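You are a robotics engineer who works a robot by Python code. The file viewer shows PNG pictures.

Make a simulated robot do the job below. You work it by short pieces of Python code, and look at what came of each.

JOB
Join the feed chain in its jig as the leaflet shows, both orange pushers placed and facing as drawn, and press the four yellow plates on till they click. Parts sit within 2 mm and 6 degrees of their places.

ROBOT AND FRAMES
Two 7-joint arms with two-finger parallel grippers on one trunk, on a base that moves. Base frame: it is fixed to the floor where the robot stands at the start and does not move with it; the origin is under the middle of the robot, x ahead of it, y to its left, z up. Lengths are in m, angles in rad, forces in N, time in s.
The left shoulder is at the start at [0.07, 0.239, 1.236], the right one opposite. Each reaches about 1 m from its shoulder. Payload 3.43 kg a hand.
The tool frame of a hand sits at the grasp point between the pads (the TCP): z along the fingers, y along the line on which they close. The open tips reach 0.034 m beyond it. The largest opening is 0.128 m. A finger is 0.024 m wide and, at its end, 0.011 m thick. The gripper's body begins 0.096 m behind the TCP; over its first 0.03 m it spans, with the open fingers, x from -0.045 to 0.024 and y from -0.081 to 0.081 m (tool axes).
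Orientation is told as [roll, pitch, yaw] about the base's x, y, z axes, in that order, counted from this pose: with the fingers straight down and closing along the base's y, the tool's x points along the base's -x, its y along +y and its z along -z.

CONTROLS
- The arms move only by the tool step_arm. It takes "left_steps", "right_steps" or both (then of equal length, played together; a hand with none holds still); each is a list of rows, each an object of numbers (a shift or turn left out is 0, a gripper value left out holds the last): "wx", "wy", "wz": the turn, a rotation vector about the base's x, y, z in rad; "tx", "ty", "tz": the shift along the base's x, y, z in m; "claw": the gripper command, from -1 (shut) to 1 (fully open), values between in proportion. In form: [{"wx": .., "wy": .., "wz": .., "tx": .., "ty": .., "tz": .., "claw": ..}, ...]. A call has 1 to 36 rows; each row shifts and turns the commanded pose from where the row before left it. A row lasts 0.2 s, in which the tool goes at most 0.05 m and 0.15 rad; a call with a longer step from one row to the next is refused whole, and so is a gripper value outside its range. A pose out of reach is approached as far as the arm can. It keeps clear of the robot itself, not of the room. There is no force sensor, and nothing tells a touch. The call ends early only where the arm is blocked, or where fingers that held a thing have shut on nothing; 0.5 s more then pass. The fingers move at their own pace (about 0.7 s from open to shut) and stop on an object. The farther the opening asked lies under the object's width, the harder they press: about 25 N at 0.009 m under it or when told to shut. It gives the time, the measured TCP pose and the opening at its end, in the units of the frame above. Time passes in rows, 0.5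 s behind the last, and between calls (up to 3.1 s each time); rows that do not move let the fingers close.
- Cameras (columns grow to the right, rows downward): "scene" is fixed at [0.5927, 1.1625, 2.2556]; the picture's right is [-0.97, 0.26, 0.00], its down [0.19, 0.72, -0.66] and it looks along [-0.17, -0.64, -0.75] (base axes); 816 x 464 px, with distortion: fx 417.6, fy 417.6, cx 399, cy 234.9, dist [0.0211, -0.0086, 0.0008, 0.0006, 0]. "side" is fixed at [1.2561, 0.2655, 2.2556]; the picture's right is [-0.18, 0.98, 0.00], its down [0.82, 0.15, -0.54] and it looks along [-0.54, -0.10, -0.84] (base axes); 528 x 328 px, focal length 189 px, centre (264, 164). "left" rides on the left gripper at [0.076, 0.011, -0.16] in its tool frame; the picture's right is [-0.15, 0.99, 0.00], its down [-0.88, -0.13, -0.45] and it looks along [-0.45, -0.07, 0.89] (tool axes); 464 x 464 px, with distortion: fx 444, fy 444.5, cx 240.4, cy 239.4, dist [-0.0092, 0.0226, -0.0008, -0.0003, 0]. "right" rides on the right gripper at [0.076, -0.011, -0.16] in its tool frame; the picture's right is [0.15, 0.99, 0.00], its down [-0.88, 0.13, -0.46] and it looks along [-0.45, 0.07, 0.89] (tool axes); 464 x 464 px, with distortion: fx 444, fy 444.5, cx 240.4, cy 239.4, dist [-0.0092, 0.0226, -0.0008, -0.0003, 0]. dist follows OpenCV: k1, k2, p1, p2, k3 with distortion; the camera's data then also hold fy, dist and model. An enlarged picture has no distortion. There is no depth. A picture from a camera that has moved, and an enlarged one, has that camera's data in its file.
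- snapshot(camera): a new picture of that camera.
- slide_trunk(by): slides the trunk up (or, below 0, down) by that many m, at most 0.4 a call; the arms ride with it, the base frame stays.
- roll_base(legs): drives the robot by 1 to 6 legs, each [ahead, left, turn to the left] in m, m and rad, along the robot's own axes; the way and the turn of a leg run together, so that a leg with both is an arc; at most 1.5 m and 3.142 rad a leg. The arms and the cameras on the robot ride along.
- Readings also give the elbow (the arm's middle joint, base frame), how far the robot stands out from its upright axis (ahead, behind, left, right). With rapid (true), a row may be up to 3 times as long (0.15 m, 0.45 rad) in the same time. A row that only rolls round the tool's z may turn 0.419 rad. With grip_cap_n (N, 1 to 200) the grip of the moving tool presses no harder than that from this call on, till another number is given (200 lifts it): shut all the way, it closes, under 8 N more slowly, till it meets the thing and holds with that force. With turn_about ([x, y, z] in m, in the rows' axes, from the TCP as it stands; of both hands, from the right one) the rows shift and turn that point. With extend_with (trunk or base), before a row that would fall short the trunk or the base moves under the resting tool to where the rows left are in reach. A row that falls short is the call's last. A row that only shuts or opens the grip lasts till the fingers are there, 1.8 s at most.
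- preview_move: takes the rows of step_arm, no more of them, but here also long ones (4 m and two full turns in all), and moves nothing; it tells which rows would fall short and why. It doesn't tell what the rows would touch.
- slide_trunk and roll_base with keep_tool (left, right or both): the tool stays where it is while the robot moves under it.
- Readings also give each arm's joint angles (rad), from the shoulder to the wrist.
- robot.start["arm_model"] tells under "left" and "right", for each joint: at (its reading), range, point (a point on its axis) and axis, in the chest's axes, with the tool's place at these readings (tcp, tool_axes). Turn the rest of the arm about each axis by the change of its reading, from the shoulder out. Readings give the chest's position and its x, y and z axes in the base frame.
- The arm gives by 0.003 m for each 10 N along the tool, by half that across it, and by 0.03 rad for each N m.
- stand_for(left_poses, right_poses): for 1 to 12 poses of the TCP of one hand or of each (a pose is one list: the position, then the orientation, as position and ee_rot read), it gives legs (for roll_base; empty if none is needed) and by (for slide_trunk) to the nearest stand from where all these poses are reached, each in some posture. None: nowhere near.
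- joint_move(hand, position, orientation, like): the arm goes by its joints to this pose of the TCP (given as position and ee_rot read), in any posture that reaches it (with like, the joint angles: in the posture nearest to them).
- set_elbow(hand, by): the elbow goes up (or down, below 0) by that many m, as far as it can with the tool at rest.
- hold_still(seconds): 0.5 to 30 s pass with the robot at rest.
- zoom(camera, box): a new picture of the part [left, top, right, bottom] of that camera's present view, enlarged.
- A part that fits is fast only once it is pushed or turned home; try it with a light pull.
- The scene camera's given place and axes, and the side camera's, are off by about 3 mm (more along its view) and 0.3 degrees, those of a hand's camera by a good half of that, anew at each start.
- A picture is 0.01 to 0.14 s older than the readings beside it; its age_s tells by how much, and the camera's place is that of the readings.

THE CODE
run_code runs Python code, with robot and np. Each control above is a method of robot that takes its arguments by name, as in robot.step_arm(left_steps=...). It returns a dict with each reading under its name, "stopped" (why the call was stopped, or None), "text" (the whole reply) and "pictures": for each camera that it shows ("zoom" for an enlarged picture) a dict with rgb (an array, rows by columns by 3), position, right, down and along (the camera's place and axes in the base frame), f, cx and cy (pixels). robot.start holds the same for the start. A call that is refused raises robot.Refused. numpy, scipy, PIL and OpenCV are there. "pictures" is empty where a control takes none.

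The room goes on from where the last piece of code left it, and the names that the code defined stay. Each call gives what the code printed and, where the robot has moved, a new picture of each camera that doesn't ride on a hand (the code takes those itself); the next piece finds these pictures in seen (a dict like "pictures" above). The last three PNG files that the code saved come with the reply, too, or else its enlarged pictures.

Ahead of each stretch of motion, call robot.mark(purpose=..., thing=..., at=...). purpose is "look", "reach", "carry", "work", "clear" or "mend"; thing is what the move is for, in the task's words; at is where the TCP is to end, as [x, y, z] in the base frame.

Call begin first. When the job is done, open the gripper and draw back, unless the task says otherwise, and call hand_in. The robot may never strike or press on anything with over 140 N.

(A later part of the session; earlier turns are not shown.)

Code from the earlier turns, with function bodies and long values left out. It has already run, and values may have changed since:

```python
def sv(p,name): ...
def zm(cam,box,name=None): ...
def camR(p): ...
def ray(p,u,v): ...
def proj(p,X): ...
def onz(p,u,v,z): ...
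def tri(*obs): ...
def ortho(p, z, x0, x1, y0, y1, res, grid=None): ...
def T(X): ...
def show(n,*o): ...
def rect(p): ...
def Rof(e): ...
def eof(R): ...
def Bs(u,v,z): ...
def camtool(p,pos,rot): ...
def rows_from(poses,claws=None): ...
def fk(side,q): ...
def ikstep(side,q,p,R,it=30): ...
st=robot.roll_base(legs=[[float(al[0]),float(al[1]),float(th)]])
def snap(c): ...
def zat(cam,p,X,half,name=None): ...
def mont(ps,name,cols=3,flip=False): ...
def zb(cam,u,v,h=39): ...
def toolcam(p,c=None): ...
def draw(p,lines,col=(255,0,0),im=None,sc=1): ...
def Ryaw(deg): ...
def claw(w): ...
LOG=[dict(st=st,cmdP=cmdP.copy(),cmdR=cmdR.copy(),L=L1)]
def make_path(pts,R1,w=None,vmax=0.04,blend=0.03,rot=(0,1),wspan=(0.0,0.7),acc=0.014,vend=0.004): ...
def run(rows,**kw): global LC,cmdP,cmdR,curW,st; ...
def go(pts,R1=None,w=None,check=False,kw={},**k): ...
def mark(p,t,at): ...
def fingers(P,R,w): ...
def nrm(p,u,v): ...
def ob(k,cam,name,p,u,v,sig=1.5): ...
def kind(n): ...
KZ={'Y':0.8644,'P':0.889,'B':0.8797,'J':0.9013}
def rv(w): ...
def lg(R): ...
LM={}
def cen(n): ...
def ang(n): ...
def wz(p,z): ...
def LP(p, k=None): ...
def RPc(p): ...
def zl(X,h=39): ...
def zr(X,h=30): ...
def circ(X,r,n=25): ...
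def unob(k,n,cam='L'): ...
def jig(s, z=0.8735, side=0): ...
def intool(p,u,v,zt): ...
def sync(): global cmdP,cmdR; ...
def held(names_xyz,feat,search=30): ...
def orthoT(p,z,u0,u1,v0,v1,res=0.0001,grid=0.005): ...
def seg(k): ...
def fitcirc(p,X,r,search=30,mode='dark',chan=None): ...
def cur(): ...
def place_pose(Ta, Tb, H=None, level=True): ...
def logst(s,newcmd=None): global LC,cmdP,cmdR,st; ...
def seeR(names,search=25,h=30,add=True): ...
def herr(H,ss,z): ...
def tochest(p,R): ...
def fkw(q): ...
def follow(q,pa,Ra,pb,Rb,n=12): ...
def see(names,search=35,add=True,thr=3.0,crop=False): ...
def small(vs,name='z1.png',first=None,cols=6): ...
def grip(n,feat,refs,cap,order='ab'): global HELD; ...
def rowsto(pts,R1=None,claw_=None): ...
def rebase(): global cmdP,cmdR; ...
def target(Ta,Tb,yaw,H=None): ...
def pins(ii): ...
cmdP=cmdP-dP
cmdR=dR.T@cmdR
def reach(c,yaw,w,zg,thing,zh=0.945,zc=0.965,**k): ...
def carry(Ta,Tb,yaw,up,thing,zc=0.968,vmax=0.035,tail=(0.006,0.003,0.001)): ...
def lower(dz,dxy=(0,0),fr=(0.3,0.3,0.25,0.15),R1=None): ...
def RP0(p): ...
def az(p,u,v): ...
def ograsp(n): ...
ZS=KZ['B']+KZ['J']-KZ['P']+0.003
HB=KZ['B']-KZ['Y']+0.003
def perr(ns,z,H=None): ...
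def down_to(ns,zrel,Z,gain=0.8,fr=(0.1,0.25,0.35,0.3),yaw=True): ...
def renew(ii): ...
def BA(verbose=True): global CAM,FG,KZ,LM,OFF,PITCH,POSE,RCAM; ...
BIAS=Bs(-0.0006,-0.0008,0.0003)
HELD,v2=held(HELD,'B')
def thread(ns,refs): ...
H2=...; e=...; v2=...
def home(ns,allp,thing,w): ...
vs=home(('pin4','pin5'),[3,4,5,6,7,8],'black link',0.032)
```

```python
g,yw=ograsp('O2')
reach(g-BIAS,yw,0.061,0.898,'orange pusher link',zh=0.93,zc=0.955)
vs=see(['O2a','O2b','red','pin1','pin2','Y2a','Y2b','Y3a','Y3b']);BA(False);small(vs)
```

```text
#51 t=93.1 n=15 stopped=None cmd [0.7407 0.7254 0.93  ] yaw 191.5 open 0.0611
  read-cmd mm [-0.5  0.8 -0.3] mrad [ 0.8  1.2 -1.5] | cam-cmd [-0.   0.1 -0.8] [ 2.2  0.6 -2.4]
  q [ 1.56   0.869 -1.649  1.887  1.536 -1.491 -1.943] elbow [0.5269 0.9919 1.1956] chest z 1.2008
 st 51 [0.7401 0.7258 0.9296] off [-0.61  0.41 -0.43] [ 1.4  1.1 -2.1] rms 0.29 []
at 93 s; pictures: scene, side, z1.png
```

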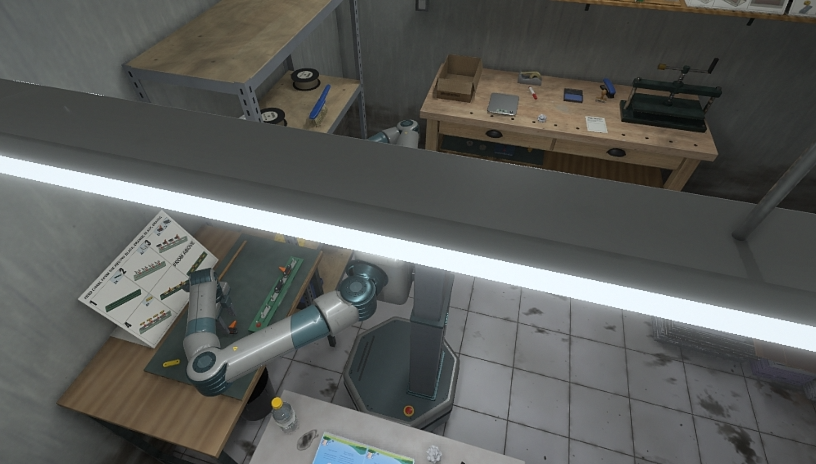

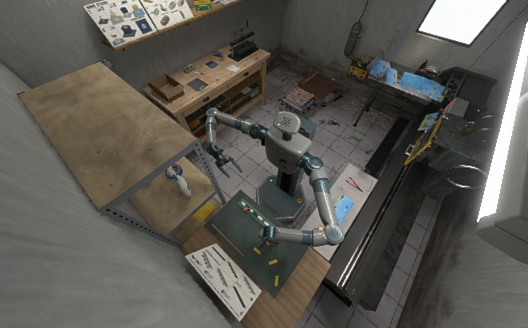

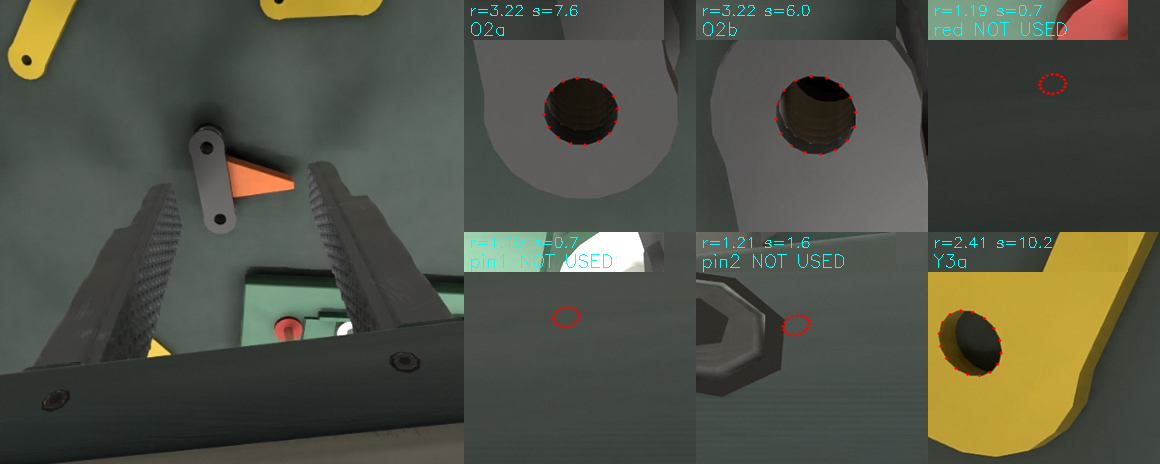

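```python
g,yw=ograsp('O2');c=g-Bs(-0.0006,0,0)
go([wz(c,0.915),wz(c,0.8985)],Ryaw(yw),vmax=0.013,rot=(0,0.5),blend=0.006);BA(False)
vs=see(['O2a','O2b','Y3a']);BA(False);P,R=cur();Hpre=(np.array([LM['O2b'],LM['O2a']])-P)@R;print(Hpre*1e3)
vs=grip('O2','B',['Y3a'],20,'ba');small(vs,'z2.png')
assert 0.045<st['left_opening']<0.049 and abs(np.linalg.norm(HELD[0]-HELD[1])-0.038)<0.0004
HELD[:,2]=(HELD[:,2]+Hpre[:,2])/2;HELD,_=held(HELD,'B')
carry(wz(LM['pin2'],ZS),wz(LM['pin3'],ZS),-90,KZ['J']+HB+0.003-ZS,'orange pusher link',zc=0.962,vmax=0.03,tail=(0.004,0.002,0.001))
vs=see(['red','pin1','pin4'],thr=4);BA(False)
HELD,v2=held(HELD,'B')
perr(('pin2','pin3'),ZS);pins((1,2,3,4));small(vs+v2,first=[LC,zr(jig(2.7,0.9),30)])
```

```text
#52 t=94.3 n=4 stopped=None cmd [0.7408 0.7246 0.8985] yaw 191.5 open 0.0611
  read-cmd mm [-1.1  0.9 -0.7] mrad [ 0.8  1.2 -2.2] | cam-cmd [-1.3  1.3 -0.4] [ 2.7  2.9 -3. ]
  q [ 1.508  0.864 -1.665  1.876  1.487 -1.449 -1.941] elbow [0.5297 0.9896 1.1811] chest z 1.2008
 st 52 [0.7398 0.7253 0.8978] off [-0.97  0.71 -0.67] [ 1.7  2.  -2.6] rms 0.29 []
[[ 21.6993 -14.896   17.9044]
 [-16.3009 -14.7941  17.9816]]
#53 t=95.1 n=1 stopped=None cmd [0.7408 0.7246 0.8985] yaw 191.5 open 0.0474
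  read-cmd mm [-0.7  0.6 -0.8] mrad [ 2.3  3.5 -2.3] | cam-cmd [ 0.1  0.3 -1.6] [ 2.3  2.2 -3.5]
  q [ 1.508  0.862 -1.663  1.874  1.489 -1.45  -1.941] elbow [0.5301 0.9859 1.1779] chest z 1.2007
held mm [[22.16, -15.9, 17.46], [-15.84, -15.9, 17.57]] pitch 38.00
held mm [[22.11, -15.93, 17.68], [-15.95, -15.92, 17.77]] pitch 38.06
#54 t=99.1 n=18 stopped=None cmd [0.6641 0.5958 0.9403] yaw -91.1 open 0.0474
  read-cmd mm [-2.8 -0.8  0.9] mrad [ 2.1  5.  -4. ] | cam-cmd [-2.5 -2.3 -0.8] [ 0.   4.4 -6.2]
  q [ 1.573  0.667 -1.637  2.131  1.538 -1.515 -0.15 ] elbow [0.5824 0.9227 1.1939] chest z 1.1997
 st 54 [0.6617 0.5947 0.9401] off [-2.41 -1.08 -0.21] [ 1.2  4.6 -4.9] rms 0.29 []
held mm [[22.11, -15.93, 17.68], [-15.95, -15.9, 17.77]] pitch 38.06
held-pins mm [[-1.79, 0.16, 27.3], [-1.91, -0.49, 27.17]]
{1: [0.52, -0.38, -0.02], 2: [0.31, -0.38, 0.02], 3: [-0.5, 0.21, -0.0], 4: [-0.43, 0.21, 0.01]}
at 99 s; pictures: scene, side, z2.png, z1.png
```

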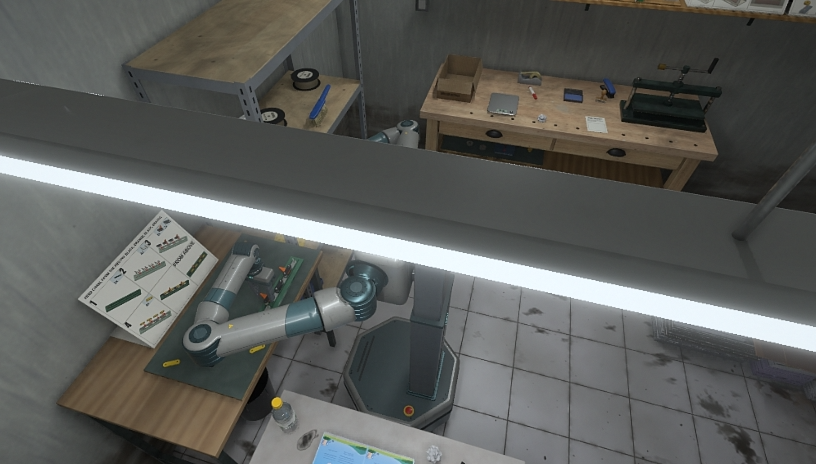

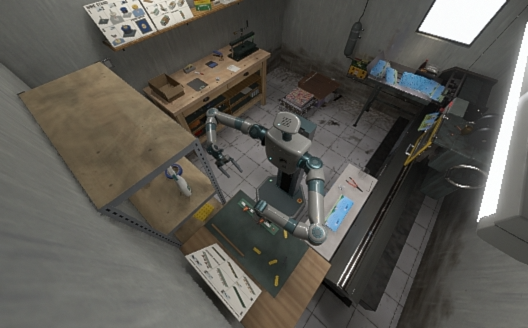

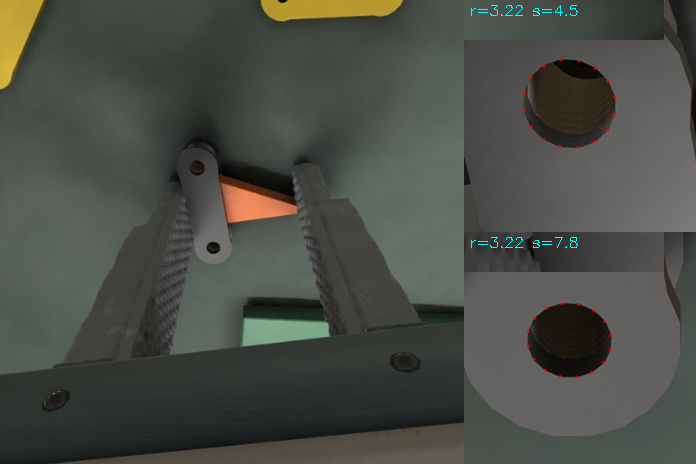

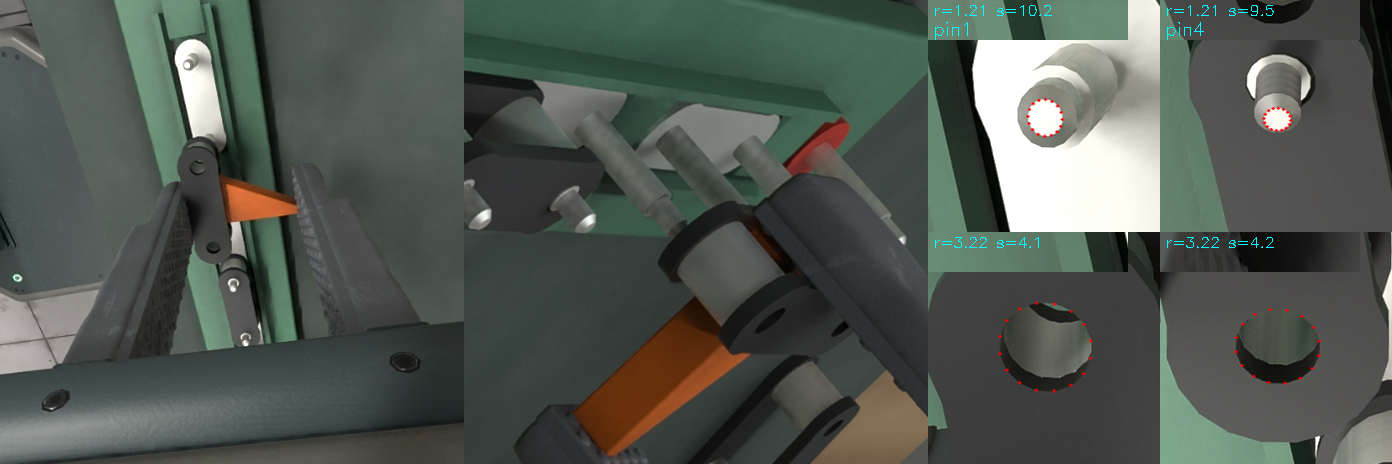

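```python
lower(0.0068,(0.0009,0.0002),(0.05,0.25,0.4,0.3),rv([0,0,0.003])@cmdR)
vs=see(['pin1','pin4'],thr=4);BA(False);e=perr(('pin2','pin3'),ZS).mean(0)
dv=0.00135-e[1];dv=max(dv-0.0006,0.0003)
run(rowsto([cmdP+Bs(-0.6*e[0],dv*0.6,0),cmdP+Bs(-0.6*e[0],dv,0)]));renew([1,2]);BA(False)
vs+=see(['pin1','pin4','pin5'],thr=4);BA(False);H2,v2=held(HELD,'B');perr(('pin2','pin3'),ZS,H2);pins((1,2,3,4))
small(vs+v2,first=[LC,zr(jig(2.7,0.9),30)])
```

```text
#55 t=100.2 n=4 stopped=None cmd [0.665  0.596  0.9335] yaw -91.0 open 0.0474
  read-cmd mm [-2.7 -0.1 -0.4] mrad [ 2.1  5.  -9. ] | cam-cmd [-1.6 -2.2 -0.6] [  0.2   5.3 -10.2]
  q [ 1.56   0.667 -1.642  2.124  1.525 -1.51  -0.155] elbow [0.5839 0.9248 1.1952] chest z 1.1997
 st 55 [0.6633 0.5953 0.9333] off [-1.75 -0.66 -0.16] [ 1.1  5.1 -9.2] rms 0.29 []
held-pins mm [[-0.18, 0.83, 20.56], [-0.29, 0.09, 20.43]]
#56 t=100.6 n=2 stopped=None cmd [0.6652 0.5963 0.9335] yaw -91.0 open 0.0474
  read-cmd mm [-2.9 -0.5 -0.4] mrad [ 2.1  5.  -9. ] | cam-cmd [-1.7 -2.6 -0.5] [  0.    4.9 -10.2]
  q [ 1.56   0.667 -1.642  2.126  1.525 -1.51  -0.155] elbow [0.5839 0.9248 1.1952] chest z 1.1997
 st 56 [0.6633 0.5951 0.9331] off [-1.89 -1.18 -0.36] [ 1.1  4.9 -9.5] rms 0.29 []
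held mm [[22.13, -15.94, 17.68], [-15.95, -15.92, 17.77]] pitch 38.08
held-pins mm [[-0.16, 0.77, 20.36], [-0.27, -0.14, 20.23]]
{1: [0.59, -0.53, 0.0], 2: [0.31, -0.52, -0.0], 3: [-0.59, 0.32, -0.0], 4: [-0.54, 0.33, -0.0]}
at 101 s; pictures: scene, side, z1.png
```

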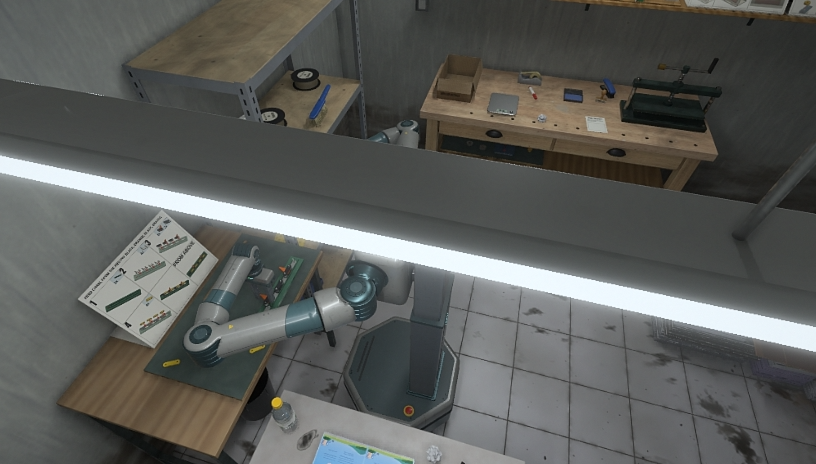

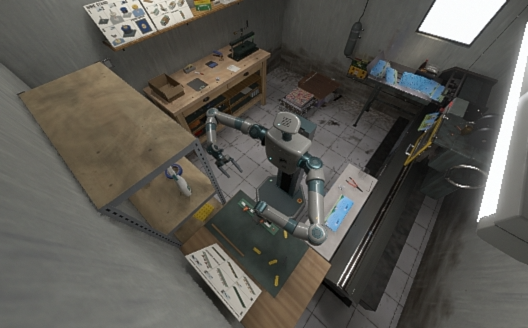

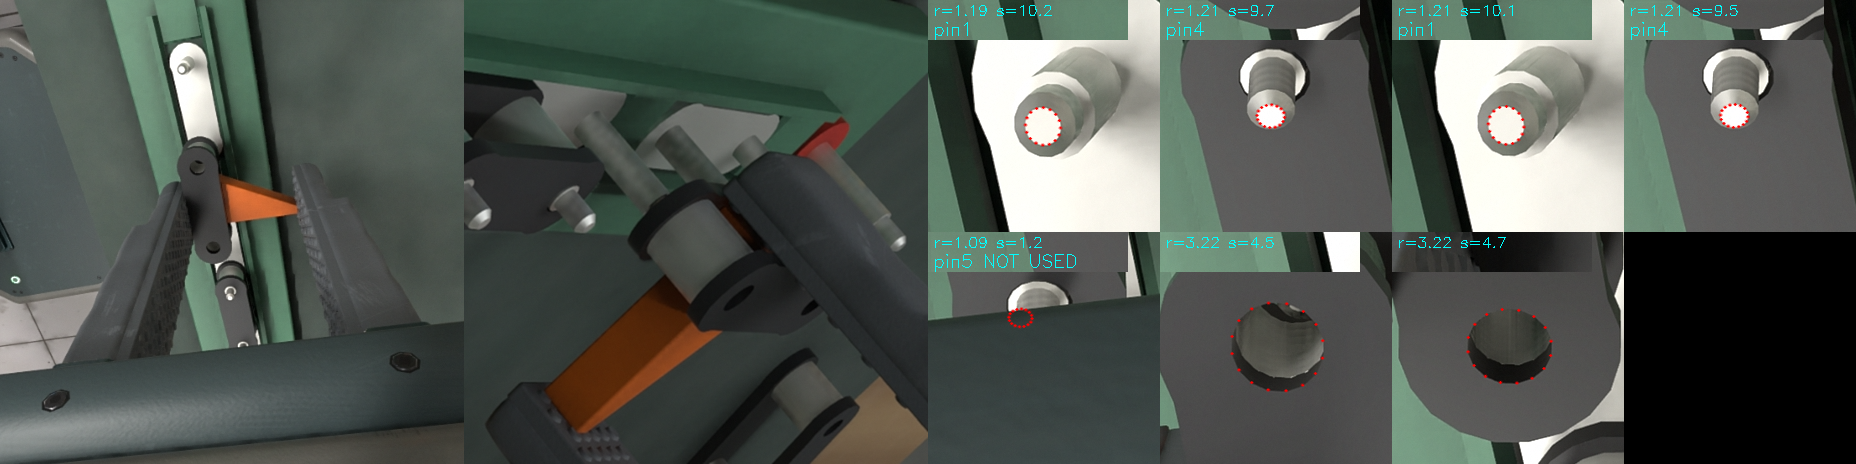

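```python
run(rowsto([cmdP+Bs(0.0001,0.0006,-0.0002),cmdP+Bs(0.0001,0.0010,-0.0004)]));renew([1,2,3,4]);BA(False)
vs=see(['pin1','pin4'],thr=4);BA(False);H2,v2=held(HELD,'B');perr(('pin2','pin3'),ZS,H2);pins((1,2,3,4))
small(vs+v2,first=[LC,zr(jig(2.7,0.9),30)])
```

```text
#57 t=101.1 n=2 stopped=None cmd [0.6653 0.5973 0.9331] yaw -91.0 open 0.0474
  read-cmd mm [-1.  -0.   1.1] mrad [ 1.1  5.  -9. ] | cam-cmd [-1.1 -0.5 -0.7] [ 1.2  5.7 -8.5]
  q [ 1.56   0.67  -1.642  2.124  1.525 -1.51  -0.159] elbow [0.5846 0.9225 1.1935] chest z 1.1997
 st 57 [0.6638 0.5961 0.9333] off [-1.42 -1.2   0.18] [ 1.1  5.3 -8.8] rms 0.29 []
held mm [[22.11, -15.94, 17.68], [-15.95, -15.9, 17.77]] pitch 38.06
held-pins mm [[0.35, 1.26, 20.5], [0.29, 0.85, 20.37]]
{1: [0.64, -0.08, -0.01], 2: [0.31, -0.08, -0.0], 3: [-0.58, 0.28, 0.0], 4: [-0.43, 0.28, 0.0]}
at 101 s; pictures: scene, side, z1.png
```

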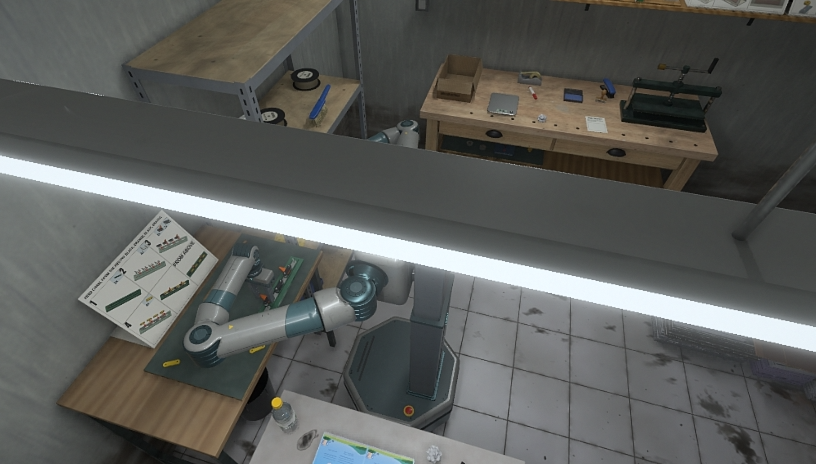

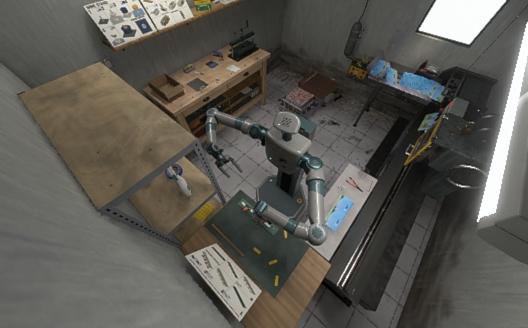

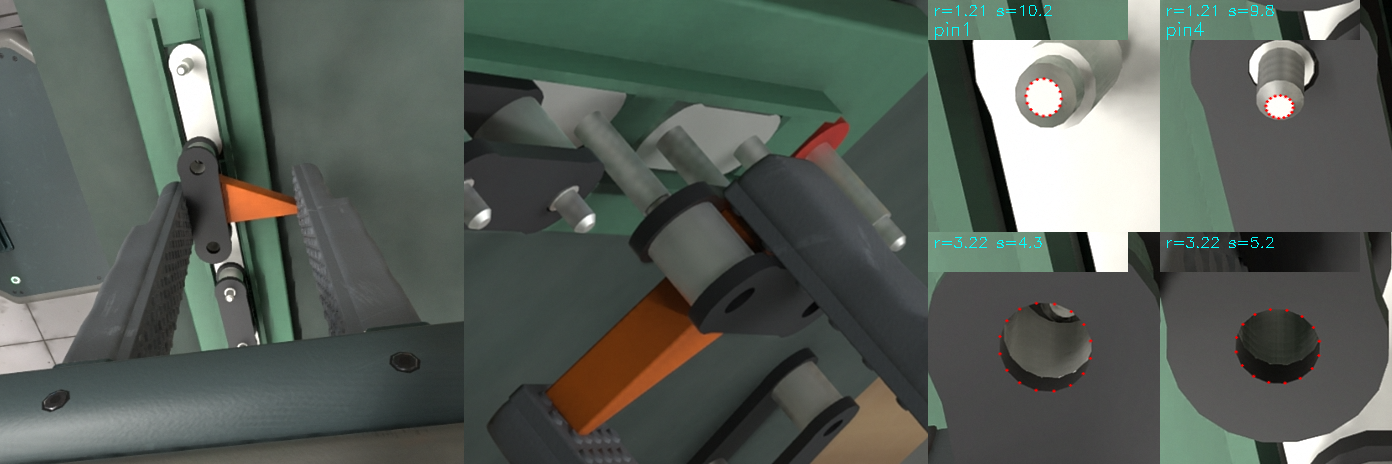

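```python
run(rowsto([cmdP+Bs(-0.0002,-0.0005,-0.0006),cmdP+Bs(-0.0004,-0.0008,-0.0012)]));BA(False)
vs=see(['pin1','pin4'],thr=4);BA(False);H2,v2=held(HELD,'B');e=perr(('pin2','pin3'),ZS,H2)
if np.linalg.norm(e.mean(0)[:2])<0.0003:
    lower(0.003,(0,0),(0.3,0.3,0.4));LOG[-1]['contact']=True
    vs=see(['pin1','pin4'],thr=4);BA(False);H2,v2=held(HELD,'B');e=perr(('pin2','pin3'),ZS,H2)
small(vs+v2,first=[LC,zr(jig(2.7,0.9),30)])
```

```text
#58 t=101.7 n=2 stopped=None cmd [0.6649 0.5965 0.9319] yaw -91.0 open 0.0474
  read-cmd mm [-1.3  0.8 -0.2] mrad [ 2.1  5.  -9. ] | cam-cmd [-0.5 -0.2  0.1] [ 1.   6.1 -8.5]
  q [ 1.559  0.67  -1.644  2.124  1.52  -1.508 -0.157] elbow [0.5839 0.9275 1.1934] chest z 1.1997
 st 58 [0.6638 0.5962 0.9316] off [-1.06 -0.26 -0.24] [ 1.6  5.5 -8.7] rms 0.29 []
held mm [[22.11, -15.93, 17.68], [-15.95, -15.9, 17.77]] pitch 38.06
held-pins mm [[0.32, 1.22, 18.9], [0.24, 1.0, 18.75]]
at 102 s; pictures: scene, side, z1.png
```

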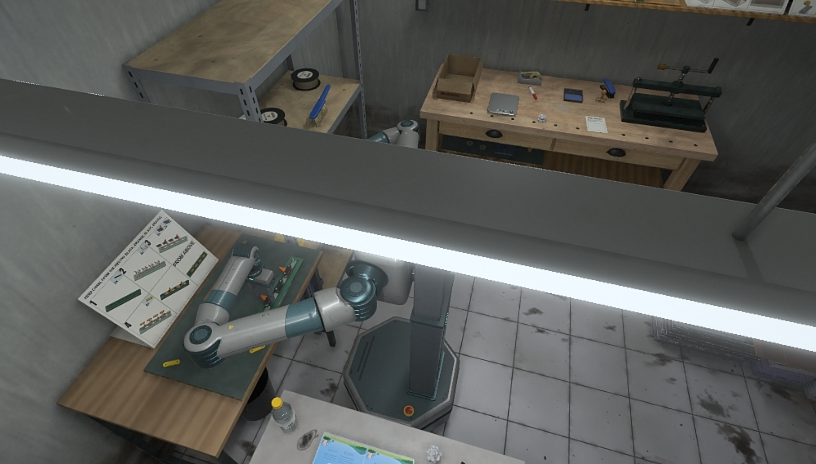

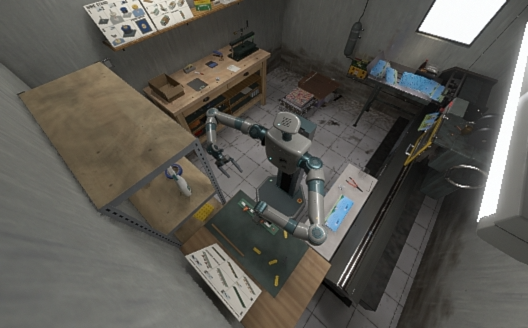

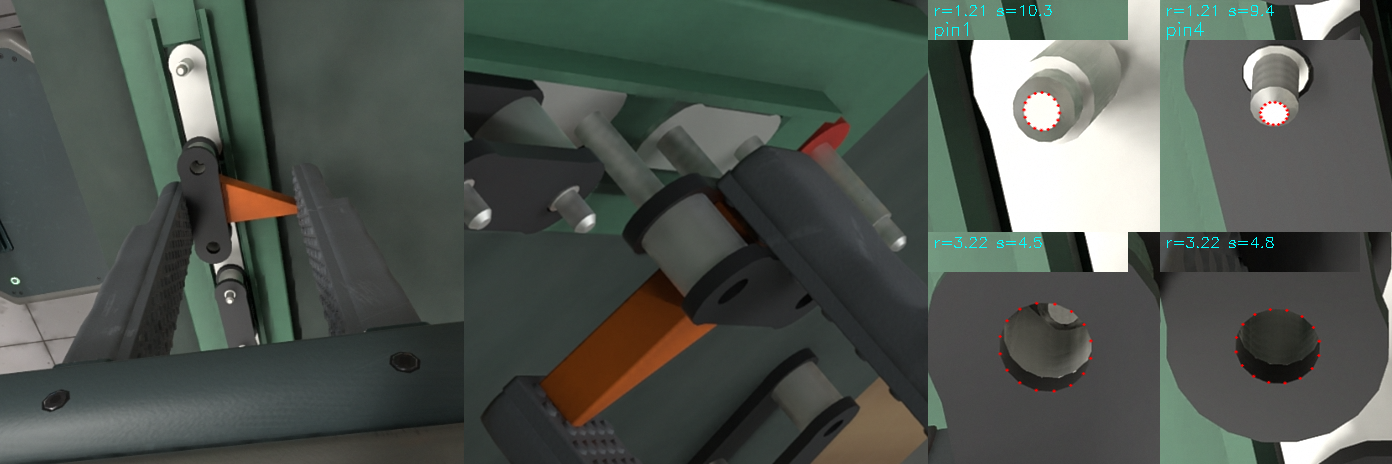

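```python
run(rowsto([cmdP+Bs(-0.0001,-0.0003,-0.0005),cmdP+Bs(-0.0002,-0.0006,-0.0008),cmdP+Bs(-0.0002,-0.0008,-0.0010),cmdP+Bs(-0.0002,-0.0008,-0.0014)]));LOG[-1]['contact']=True;BA(False)
vs=see(['pin1','pin4'],thr=4);BA(False);H2,v2=held(HELD,'B');e=perr(('pin2','pin3'),ZS,H2)
small(vs+v2,first=[zat('left',toolcam(LC),HELD[0],20),zr(jig(2.7,0.9),30)])
```

```text
#59 t=102.5 n=4 stopped=None cmd [0.6647 0.5957 0.9305] yaw -91.0 open 0.0474
  read-cmd mm [-0.9 -1.   0.4] mrad [ 2.1  5.  -7. ] | cam-cmd [ 0.8 -0.4  0.1] [ 1.6  3.9 -8.1]
  q [ 1.555  0.665 -1.644  2.122  1.518 -1.508 -0.154] elbow [0.5828 0.926  1.1917] chest z 1.1998
 st 59 [0.664  0.5946 0.9305] off [-0.67 -1.11  0.06] [ 1.8  4.5 -7.8] rms 0.29 []
held mm [[22.11, -15.93, 17.68], [-15.95, -15.9, 17.77]] pitch 38.06
held-pins mm [[0.49, -0.52, 17.79], [0.44, -0.65, 17.63]]
at 103 s; pictures: scene, side, z1.png
```

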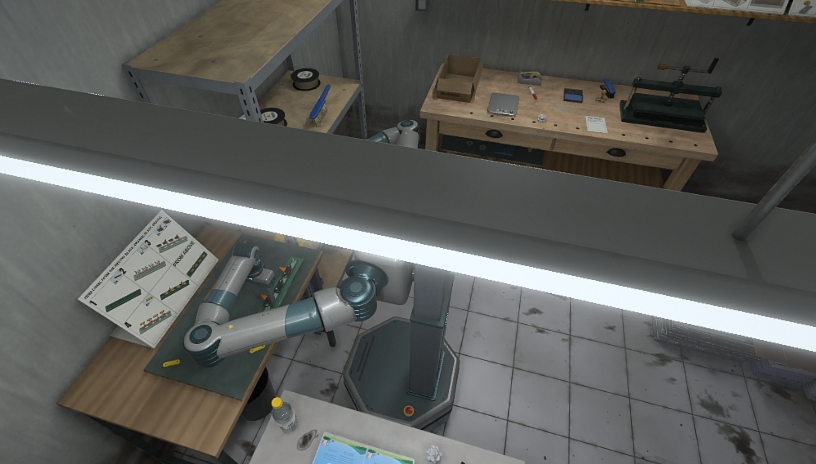

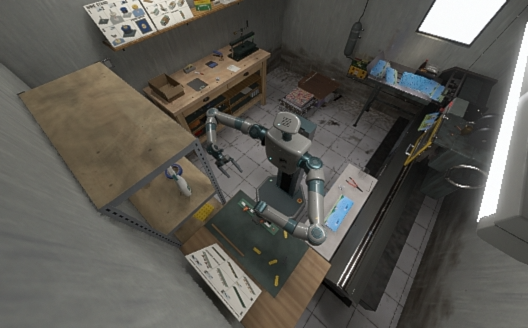

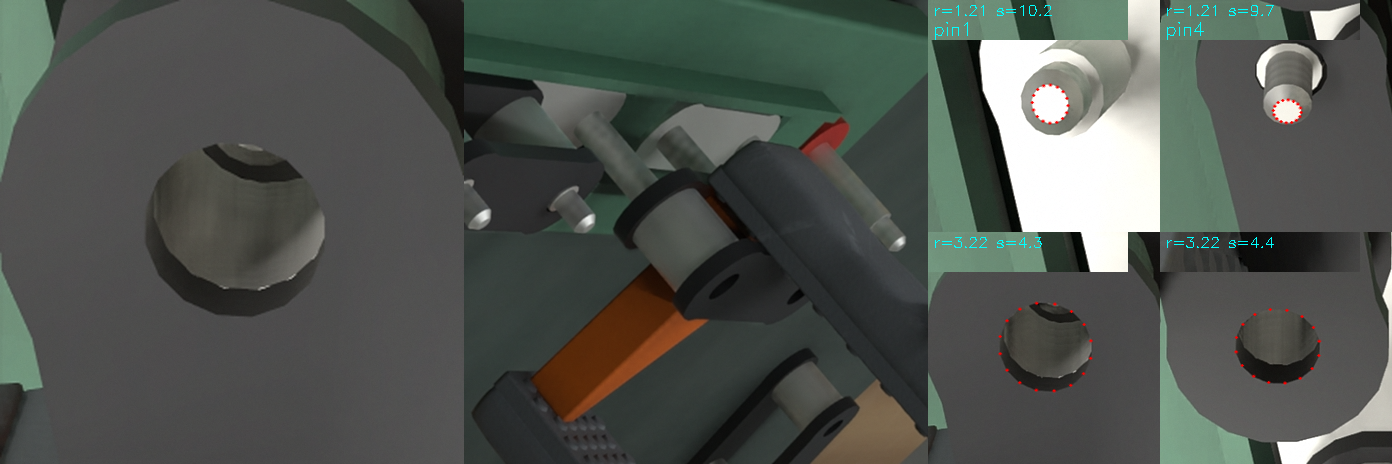

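```python
run(rowsto([cmdP+Bs(-0.0003,0.0002,-0.0003),cmdP+Bs(-0.0005,0.0004,-0.0006),cmdP+Bs(-0.0005,0.0004,-0.0012),cmdP+Bs(-0.0005,0.0004,-0.0022)]));LOG[-1]['contact']=True;BA(False)
vs=see(['pin1','pin4'],thr=4);BA(False);H2,v2=held(HELD,'B');e=perr(('pin2','pin3'),ZS,H2)
small(vs+v2,first=[zat('left',toolcam(LC),HELD[0],20),zr(jig(2.7,0.9),30)])
```

```text
#60 t=103.5 n=4 stopped=None cmd [0.6642 0.5961 0.9283] yaw -91.0 open 0.0474
  read-cmd mm [ 0.1 -0.6  0.1] mrad [ 2.1  5.  -7. ] | cam-cmd [ 0.8 -1.2  0. ] [ 0.9  5.  -8.6]
  q [ 1.553  0.665 -1.646  2.121  1.515 -1.506 -0.157] elbow [0.5844 0.9281 1.1895] chest z 1.1997
 st 60 [0.6644 0.5948 0.9287] off [ 0.23 -1.32  0.42] [ 1.5  5.  -7.3] rms 0.29 []
held mm [[22.1, -15.91, 17.68], [-15.95, -15.9, 17.77]] pitch 38.06
held-pins mm [[0.88, -0.38, 15.95], [0.83, -0.54, 15.81]]
at 103 s; pictures: scene, side, z1.png
```

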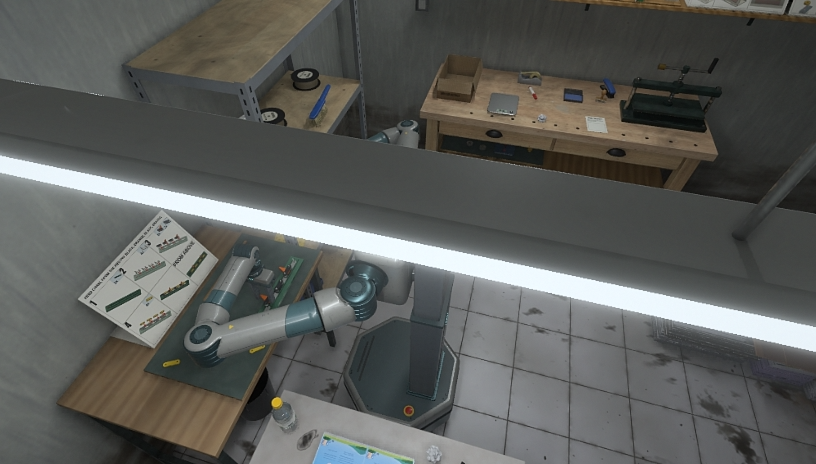

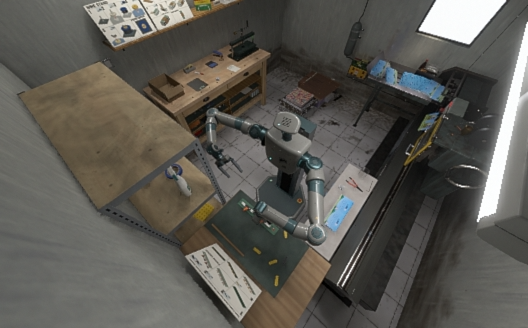

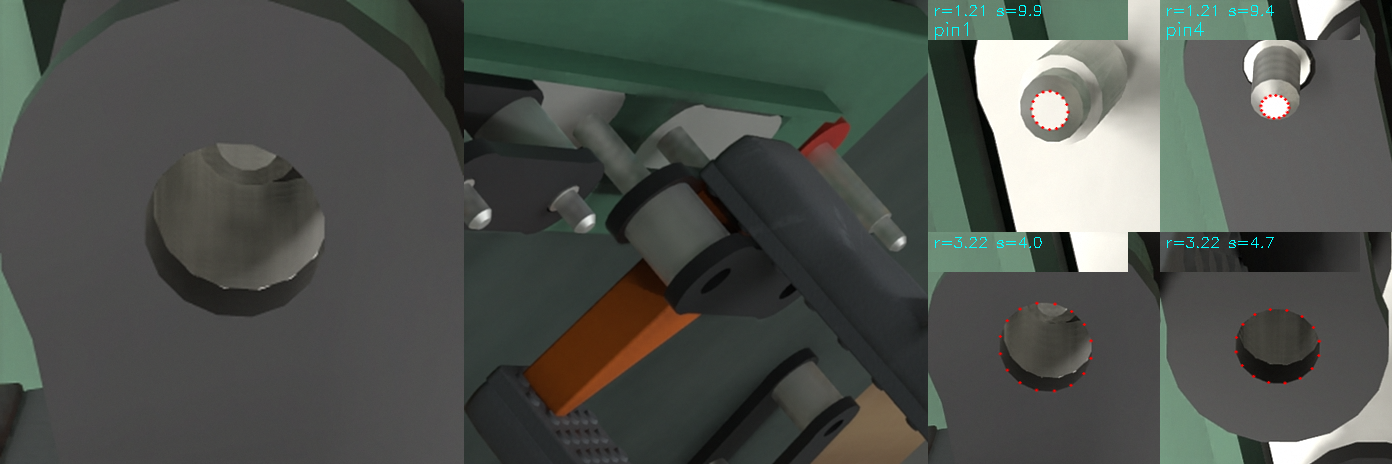

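```python
for k in(59,60): unob(k,'pin1');unob(k,'pin4')
def home(ns,allp,thing,w,dz,dxy=(0,0),dyaw=0):
    renew(allp)
    mark('carry',thing,cmdP-[0,0,dz])
    lower(dz,dxy,(0.2,0.3,0.3,0.2),rv([0,0,dyaw])@cmdR);LOG[-1]['contact']=True
    e=perr(ns,ZS)
    if e[:,2].max()<0.003:
        mark('clear',thing,cmdP)
        run([dict(claw=claw(w))]);BA(False)
    vs=see(['red']+['pin%d'%i for i in range(1,9)],thr=4);BA(False);pins(range(1,9))
    return vs
vs=home(('pin2','pin3'),[1,2,3,4,5,6],'orange pusher link',0.058,0.0148,(-0.0005,0.0004),0.012)
small(vs,first=[LC,zr(jig(2.7,0.89),30)])
```

```text
#61 t=104.5 n=4 stopped=None cmd [0.6637 0.5965 0.9135] yaw -90.3 open 0.0474
  read-cmd mm [-0.5 -0.5  0.8] mrad [ 1.  6. -1.] | cam-cmd [-0.2 -1.3  0.9] [ 2.   3.2 -2.8]
  q [ 1.529  0.667 -1.658  2.119  1.485 -1.492 -0.138] elbow [0.5882 0.9227 1.1794] chest z 1.1998
held-pins mm [[-0.6, 0.3, 1.59], [0.04, 0.08, 1.44]]
#62 t=105.1 n=1 stopped=None cmd [0.6637 0.5965 0.9135] yaw -90.3 open 0.0582
  read-cmd mm [-0.9 -0.8  0.6] mrad [ 3.  8. -1.] | cam-cmd [-0.6 -1.5  0.7] [ 3.   3.9 -2.8]
  q [ 1.527  0.665 -1.658  2.119  1.485 -1.494 -0.138] elbow [0.5882 0.9227 1.1794] chest z 1.1998
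 st 62 [0.663  0.5952 0.9141] off [-0.69 -1.27  0.6 ] [ 3.  6. -2.] rms 0.28 []
{1: [0.47, 0.21, 0.0], 2: [0.06, 0.22, -0.0], 3: [-0.27, 0.19, -0.0], 4: [-0.36, 0.19, 0.0], 5: [-0.1, 0.29, 0.0], 6: [0.16, 0.29, 0.0], 7: [0.03, 0.27, -0.0], 8: [-0.23, 0.28, -0.0]}
at 105 s; pictures: scene, side, z1.png
```

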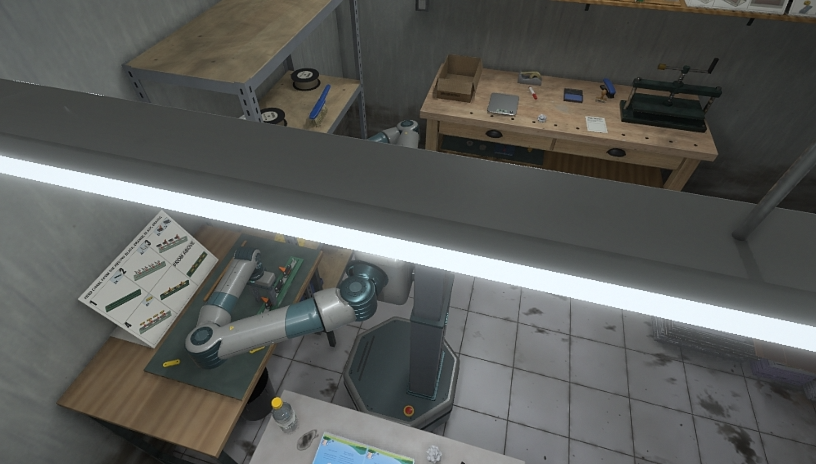

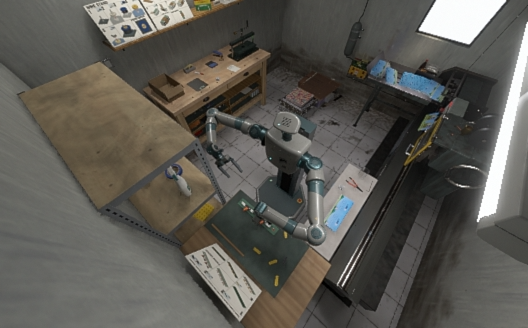

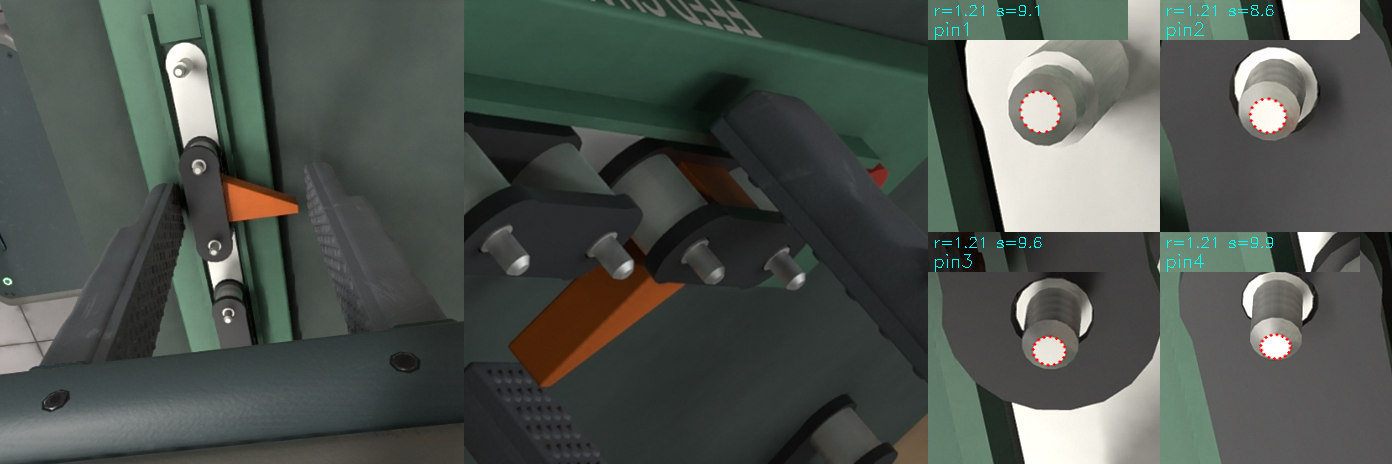

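```python
reach(cen('B1')-Bs(-0.0006,0,0),ang('B1')-180,0.034,0.899,'black link',zh=0.93,zc=0.955)
vs=see(['B1a','B1b','Y3a','Y3b','Y1a','Y1b','Y4a']);BA(False);small(vs,first=[LC,zr(jig(3.5,0.89),45)])
```

```text
#63 t=109.2 n=14 stopped=None cmd [0.7527 0.8741 0.93  ] yaw 192.9 open 0.0352
  read-cmd mm [-0.6 -1.5  1.8] mrad [-3.9 -0.9 -1.2] | cam-cmd [ 0.2 -0.6  0.6] [-2.6  1.1 -2.9]
  q [ 1.534  1.077 -1.625  1.721  1.541 -1.482 -2.292] elbow [0.4546 1.0434 1.2002] chest z 1.2094
 st 63 [0.752  0.8735 0.9311] off [-0.63 -0.57  1.06] [-2.9  0.4 -2.2] rms 0.28 []
at 109 s; pictures: scene, side, z1.png
```

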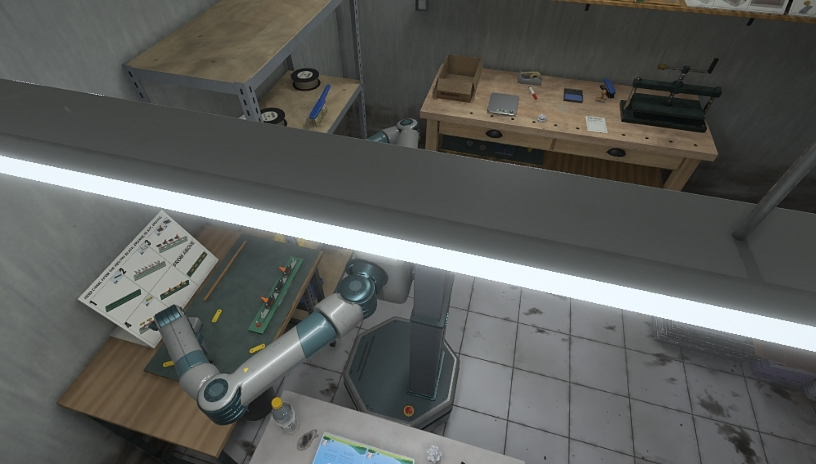

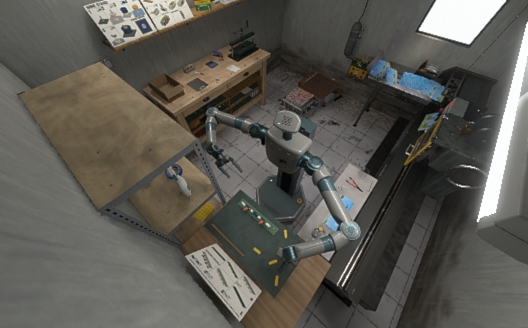

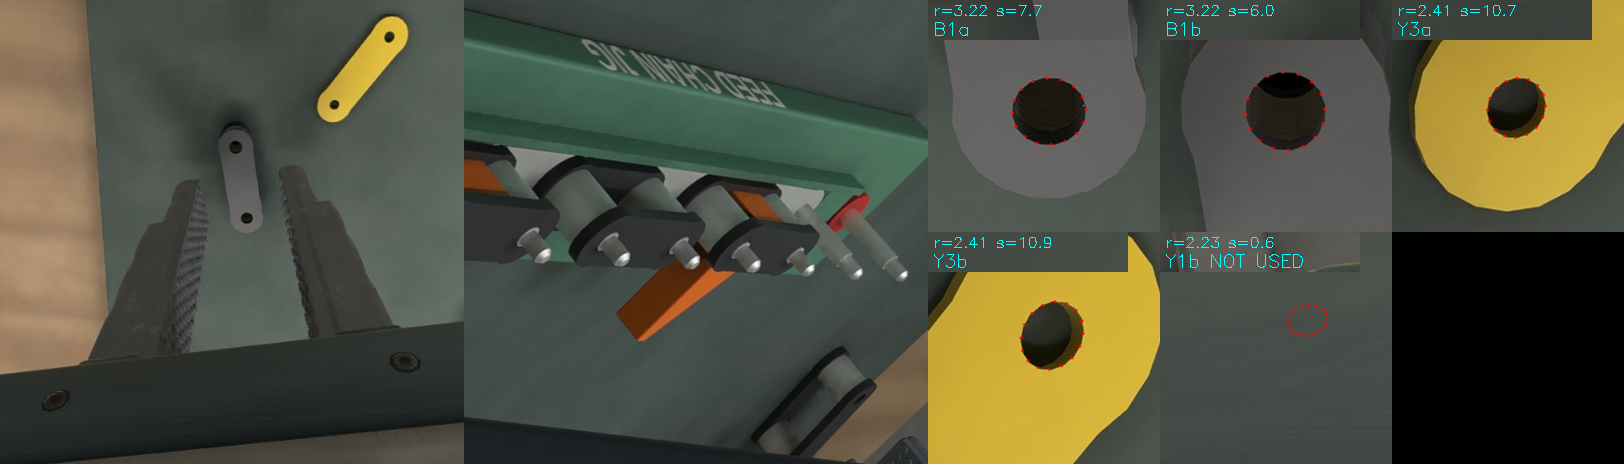

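```python
c=cen('B1')-Bs(-0.0006,-0.0003,0)
go([wz(c,0.915),wz(c,0.8985)],Ryaw(ang('B1')-180),vmax=0.013,rot=(0,0.5),blend=0.006);BA(False)
vs=see(['B1a','B1b','Y3a','Y3b']);BA(False)
vs=grip('B1','B',['Y3a','Y3b'],20,'ba');small(vs,'z2.png')
assert 0.013<st['left_opening']<0.018 and abs(np.linalg.norm(HELD[0]-HELD[1])-0.038)<0.0003
BIAS=Bs(-0.001,-0.001,0.0002)
carry(wz(LM['red'],ZS),wz(LM['pin1'],ZS),-90,KZ['J']+HB+0.003-ZS,'black link',zc=0.962,vmax=0.03,tail=(0.004,0.002,0.001))
vs=see(['Y1a','Y1b','pin2'],thr=4);BA(False)
HELD,v2=held(HELD,'B')
perr(('red','pin1'),ZS);small(vs+v2,first=[LC,zr(jig(0.7,0.9),26)])
```

```text
#64 t=110.4 n=4 stopped=None cmd [0.7527 0.8743 0.8985] yaw 192.9 open 0.0352
  read-cmd mm [ 0.4 -0.3 -0.6] mrad [-3.9 -0.9 -1.1] | cam-cmd [ 0.5 -1.8  0.8] [-3.3 -1.5 -0.5]
  q [ 1.48   1.066 -1.634  1.703  1.508 -1.429 -2.295] elbow [0.4607 1.0438 1.1838] chest z 1.2094
 st 64 [0.7532 0.8735 0.8991] off [ 0.47 -0.79  0.63] [-3.7 -1.2 -1.2] rms 0.29 []
#65 t=111.6 n=1 stopped=None cmd [0.7527 0.8743 0.8985] yaw 192.9 open 0.0151
  read-cmd mm [ 0.5 -0.2 -0.8] mrad [-3.8  3.2 -1.1] | cam-cmd [ 1.5 -0.8  0.3] [-4.5  0.8 -2.9]
  q [ 1.478  1.066 -1.634  1.7    1.51  -1.433 -2.297] elbow [0.4607 1.0438 1.1838] chest z 1.2094
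 st 65 [0.7533 0.8737 0.8986] off [ 0.59 -0.65  0.15] [-4.2  1.9 -2. ] rms 0.28 []
held mm [[17.61, -0.12, 18.75], [-20.24, 0.17, 18.87]] pitch 37.85
#66 t=115.4 n=18 stopped=None cmd [0.6489 0.6769 0.9414] yaw -89.8 open 0.0151
  read-cmd mm [ 1.5 -2.4  1.2] mrad [-1.   2.  -1.1] | cam-cmd [ 1.3 -2.7 -0.3] [ 0.4  2.4 -2.8]
  q [ 1.559  0.873 -1.641  2.197  1.517 -1.51  -0.258] elbow [0.5289 0.9905 1.2021] chest z 1.2068
 st 66 [0.6499 0.6747 0.9418] off [ 0.94 -2.16  0.42] [-0.4  2.3 -1.7] rms 0.28 []
held mm [[17.61, -0.12, 18.75], [-20.23, 0.14, 18.87]] pitch 37.85
held-pins mm [[1.91, -1.1, 27.88], [1.91, -1.15, 27.77]]
at 115 s; pictures: scene, side, z2.png, z1.png
```

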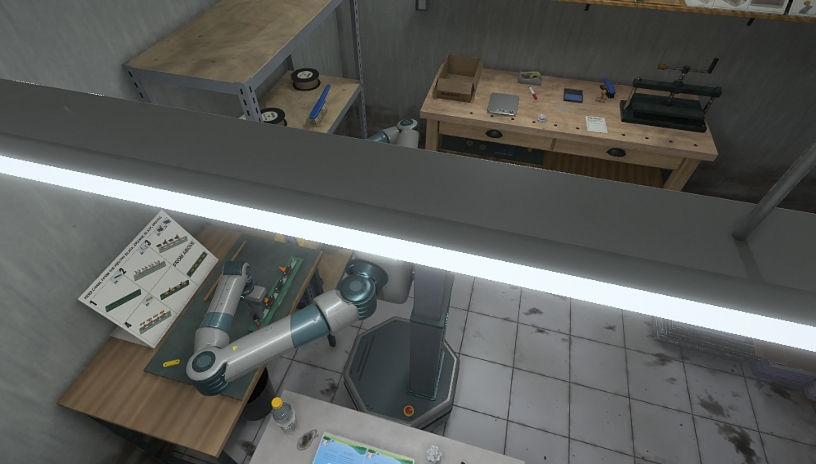

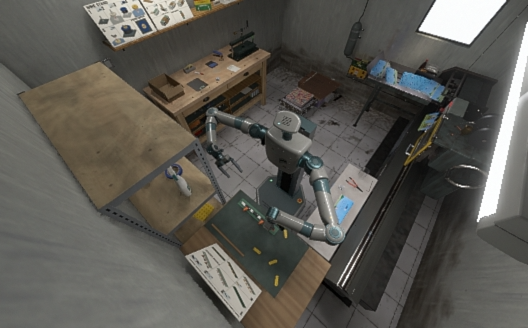

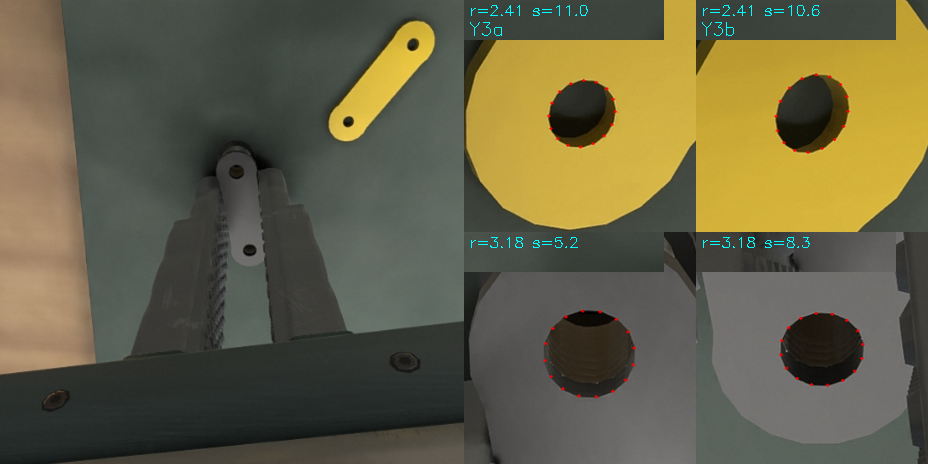

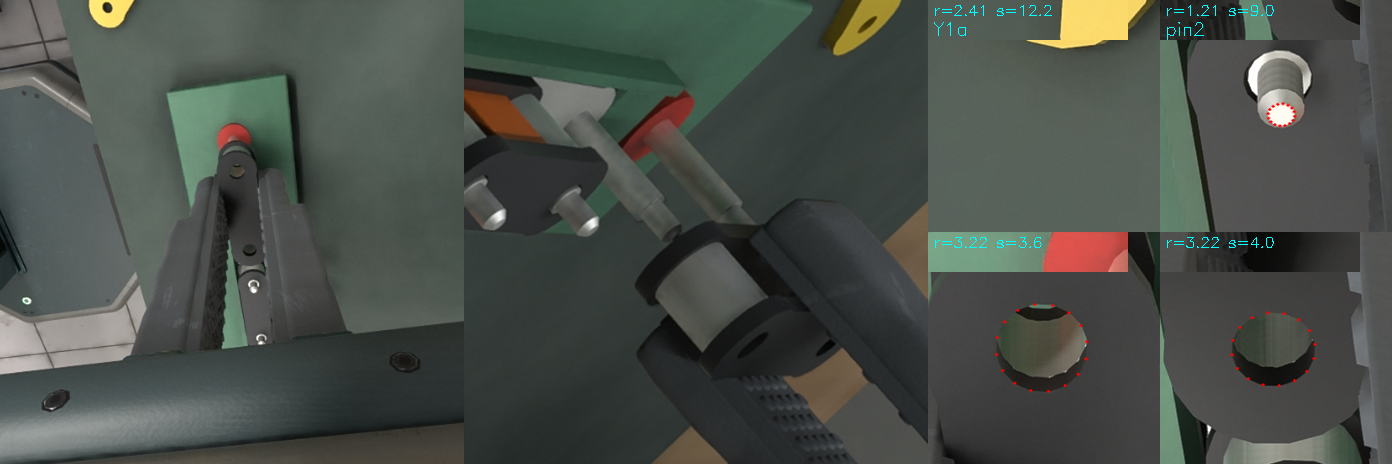

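```python
down_to(('red','pin1'),0.0193,ZS,gain=0.75,fr=(0.02,0.2,0.4,0.38))
vs=see(['Y1a','pin2','pin3'],thr=4);BA(False);H2,v2=held(HELD,'B');e=perr(('red','pin1'),ZS,H2)
small(vs+v2,first=[zat('left',toolcam(LC),HELD[0],20),zr(jig(0.7,0.9),26)])
```

```text
held-pins mm [[1.91, -1.1, 27.88], [1.91, -1.15, 27.77]]
#67 t=116.5 n=4 stopped=None cmd [0.6475 0.6777 0.9329] yaw -89.8 open 0.0151
  read-cmd mm [ 0.3 -0.8  1.8] mrad [-2.  4. -1.] | cam-cmd [ 1.  -1.9  0.9] [-1.9  0.2 -0. ]
  q [ 1.545  0.876 -1.648  2.199  1.499 -1.501 -0.258] elbow [0.5251 0.9939 1.198 ] chest z 1.2068
 st 67 [0.6482 0.6762 0.934 ] off [ 0.73 -1.47  1.17] [-1.9  2.1 -0.6] rms 0.28 []
held mm [[17.61, -0.12, 18.75], [-20.23, 0.14, 18.87]] pitch 37.85
held-pins mm [[0.25, 0.41, 20.08], [0.28, 0.38, 20.03]]
at 116 s; pictures: scene, side, z1.png
```

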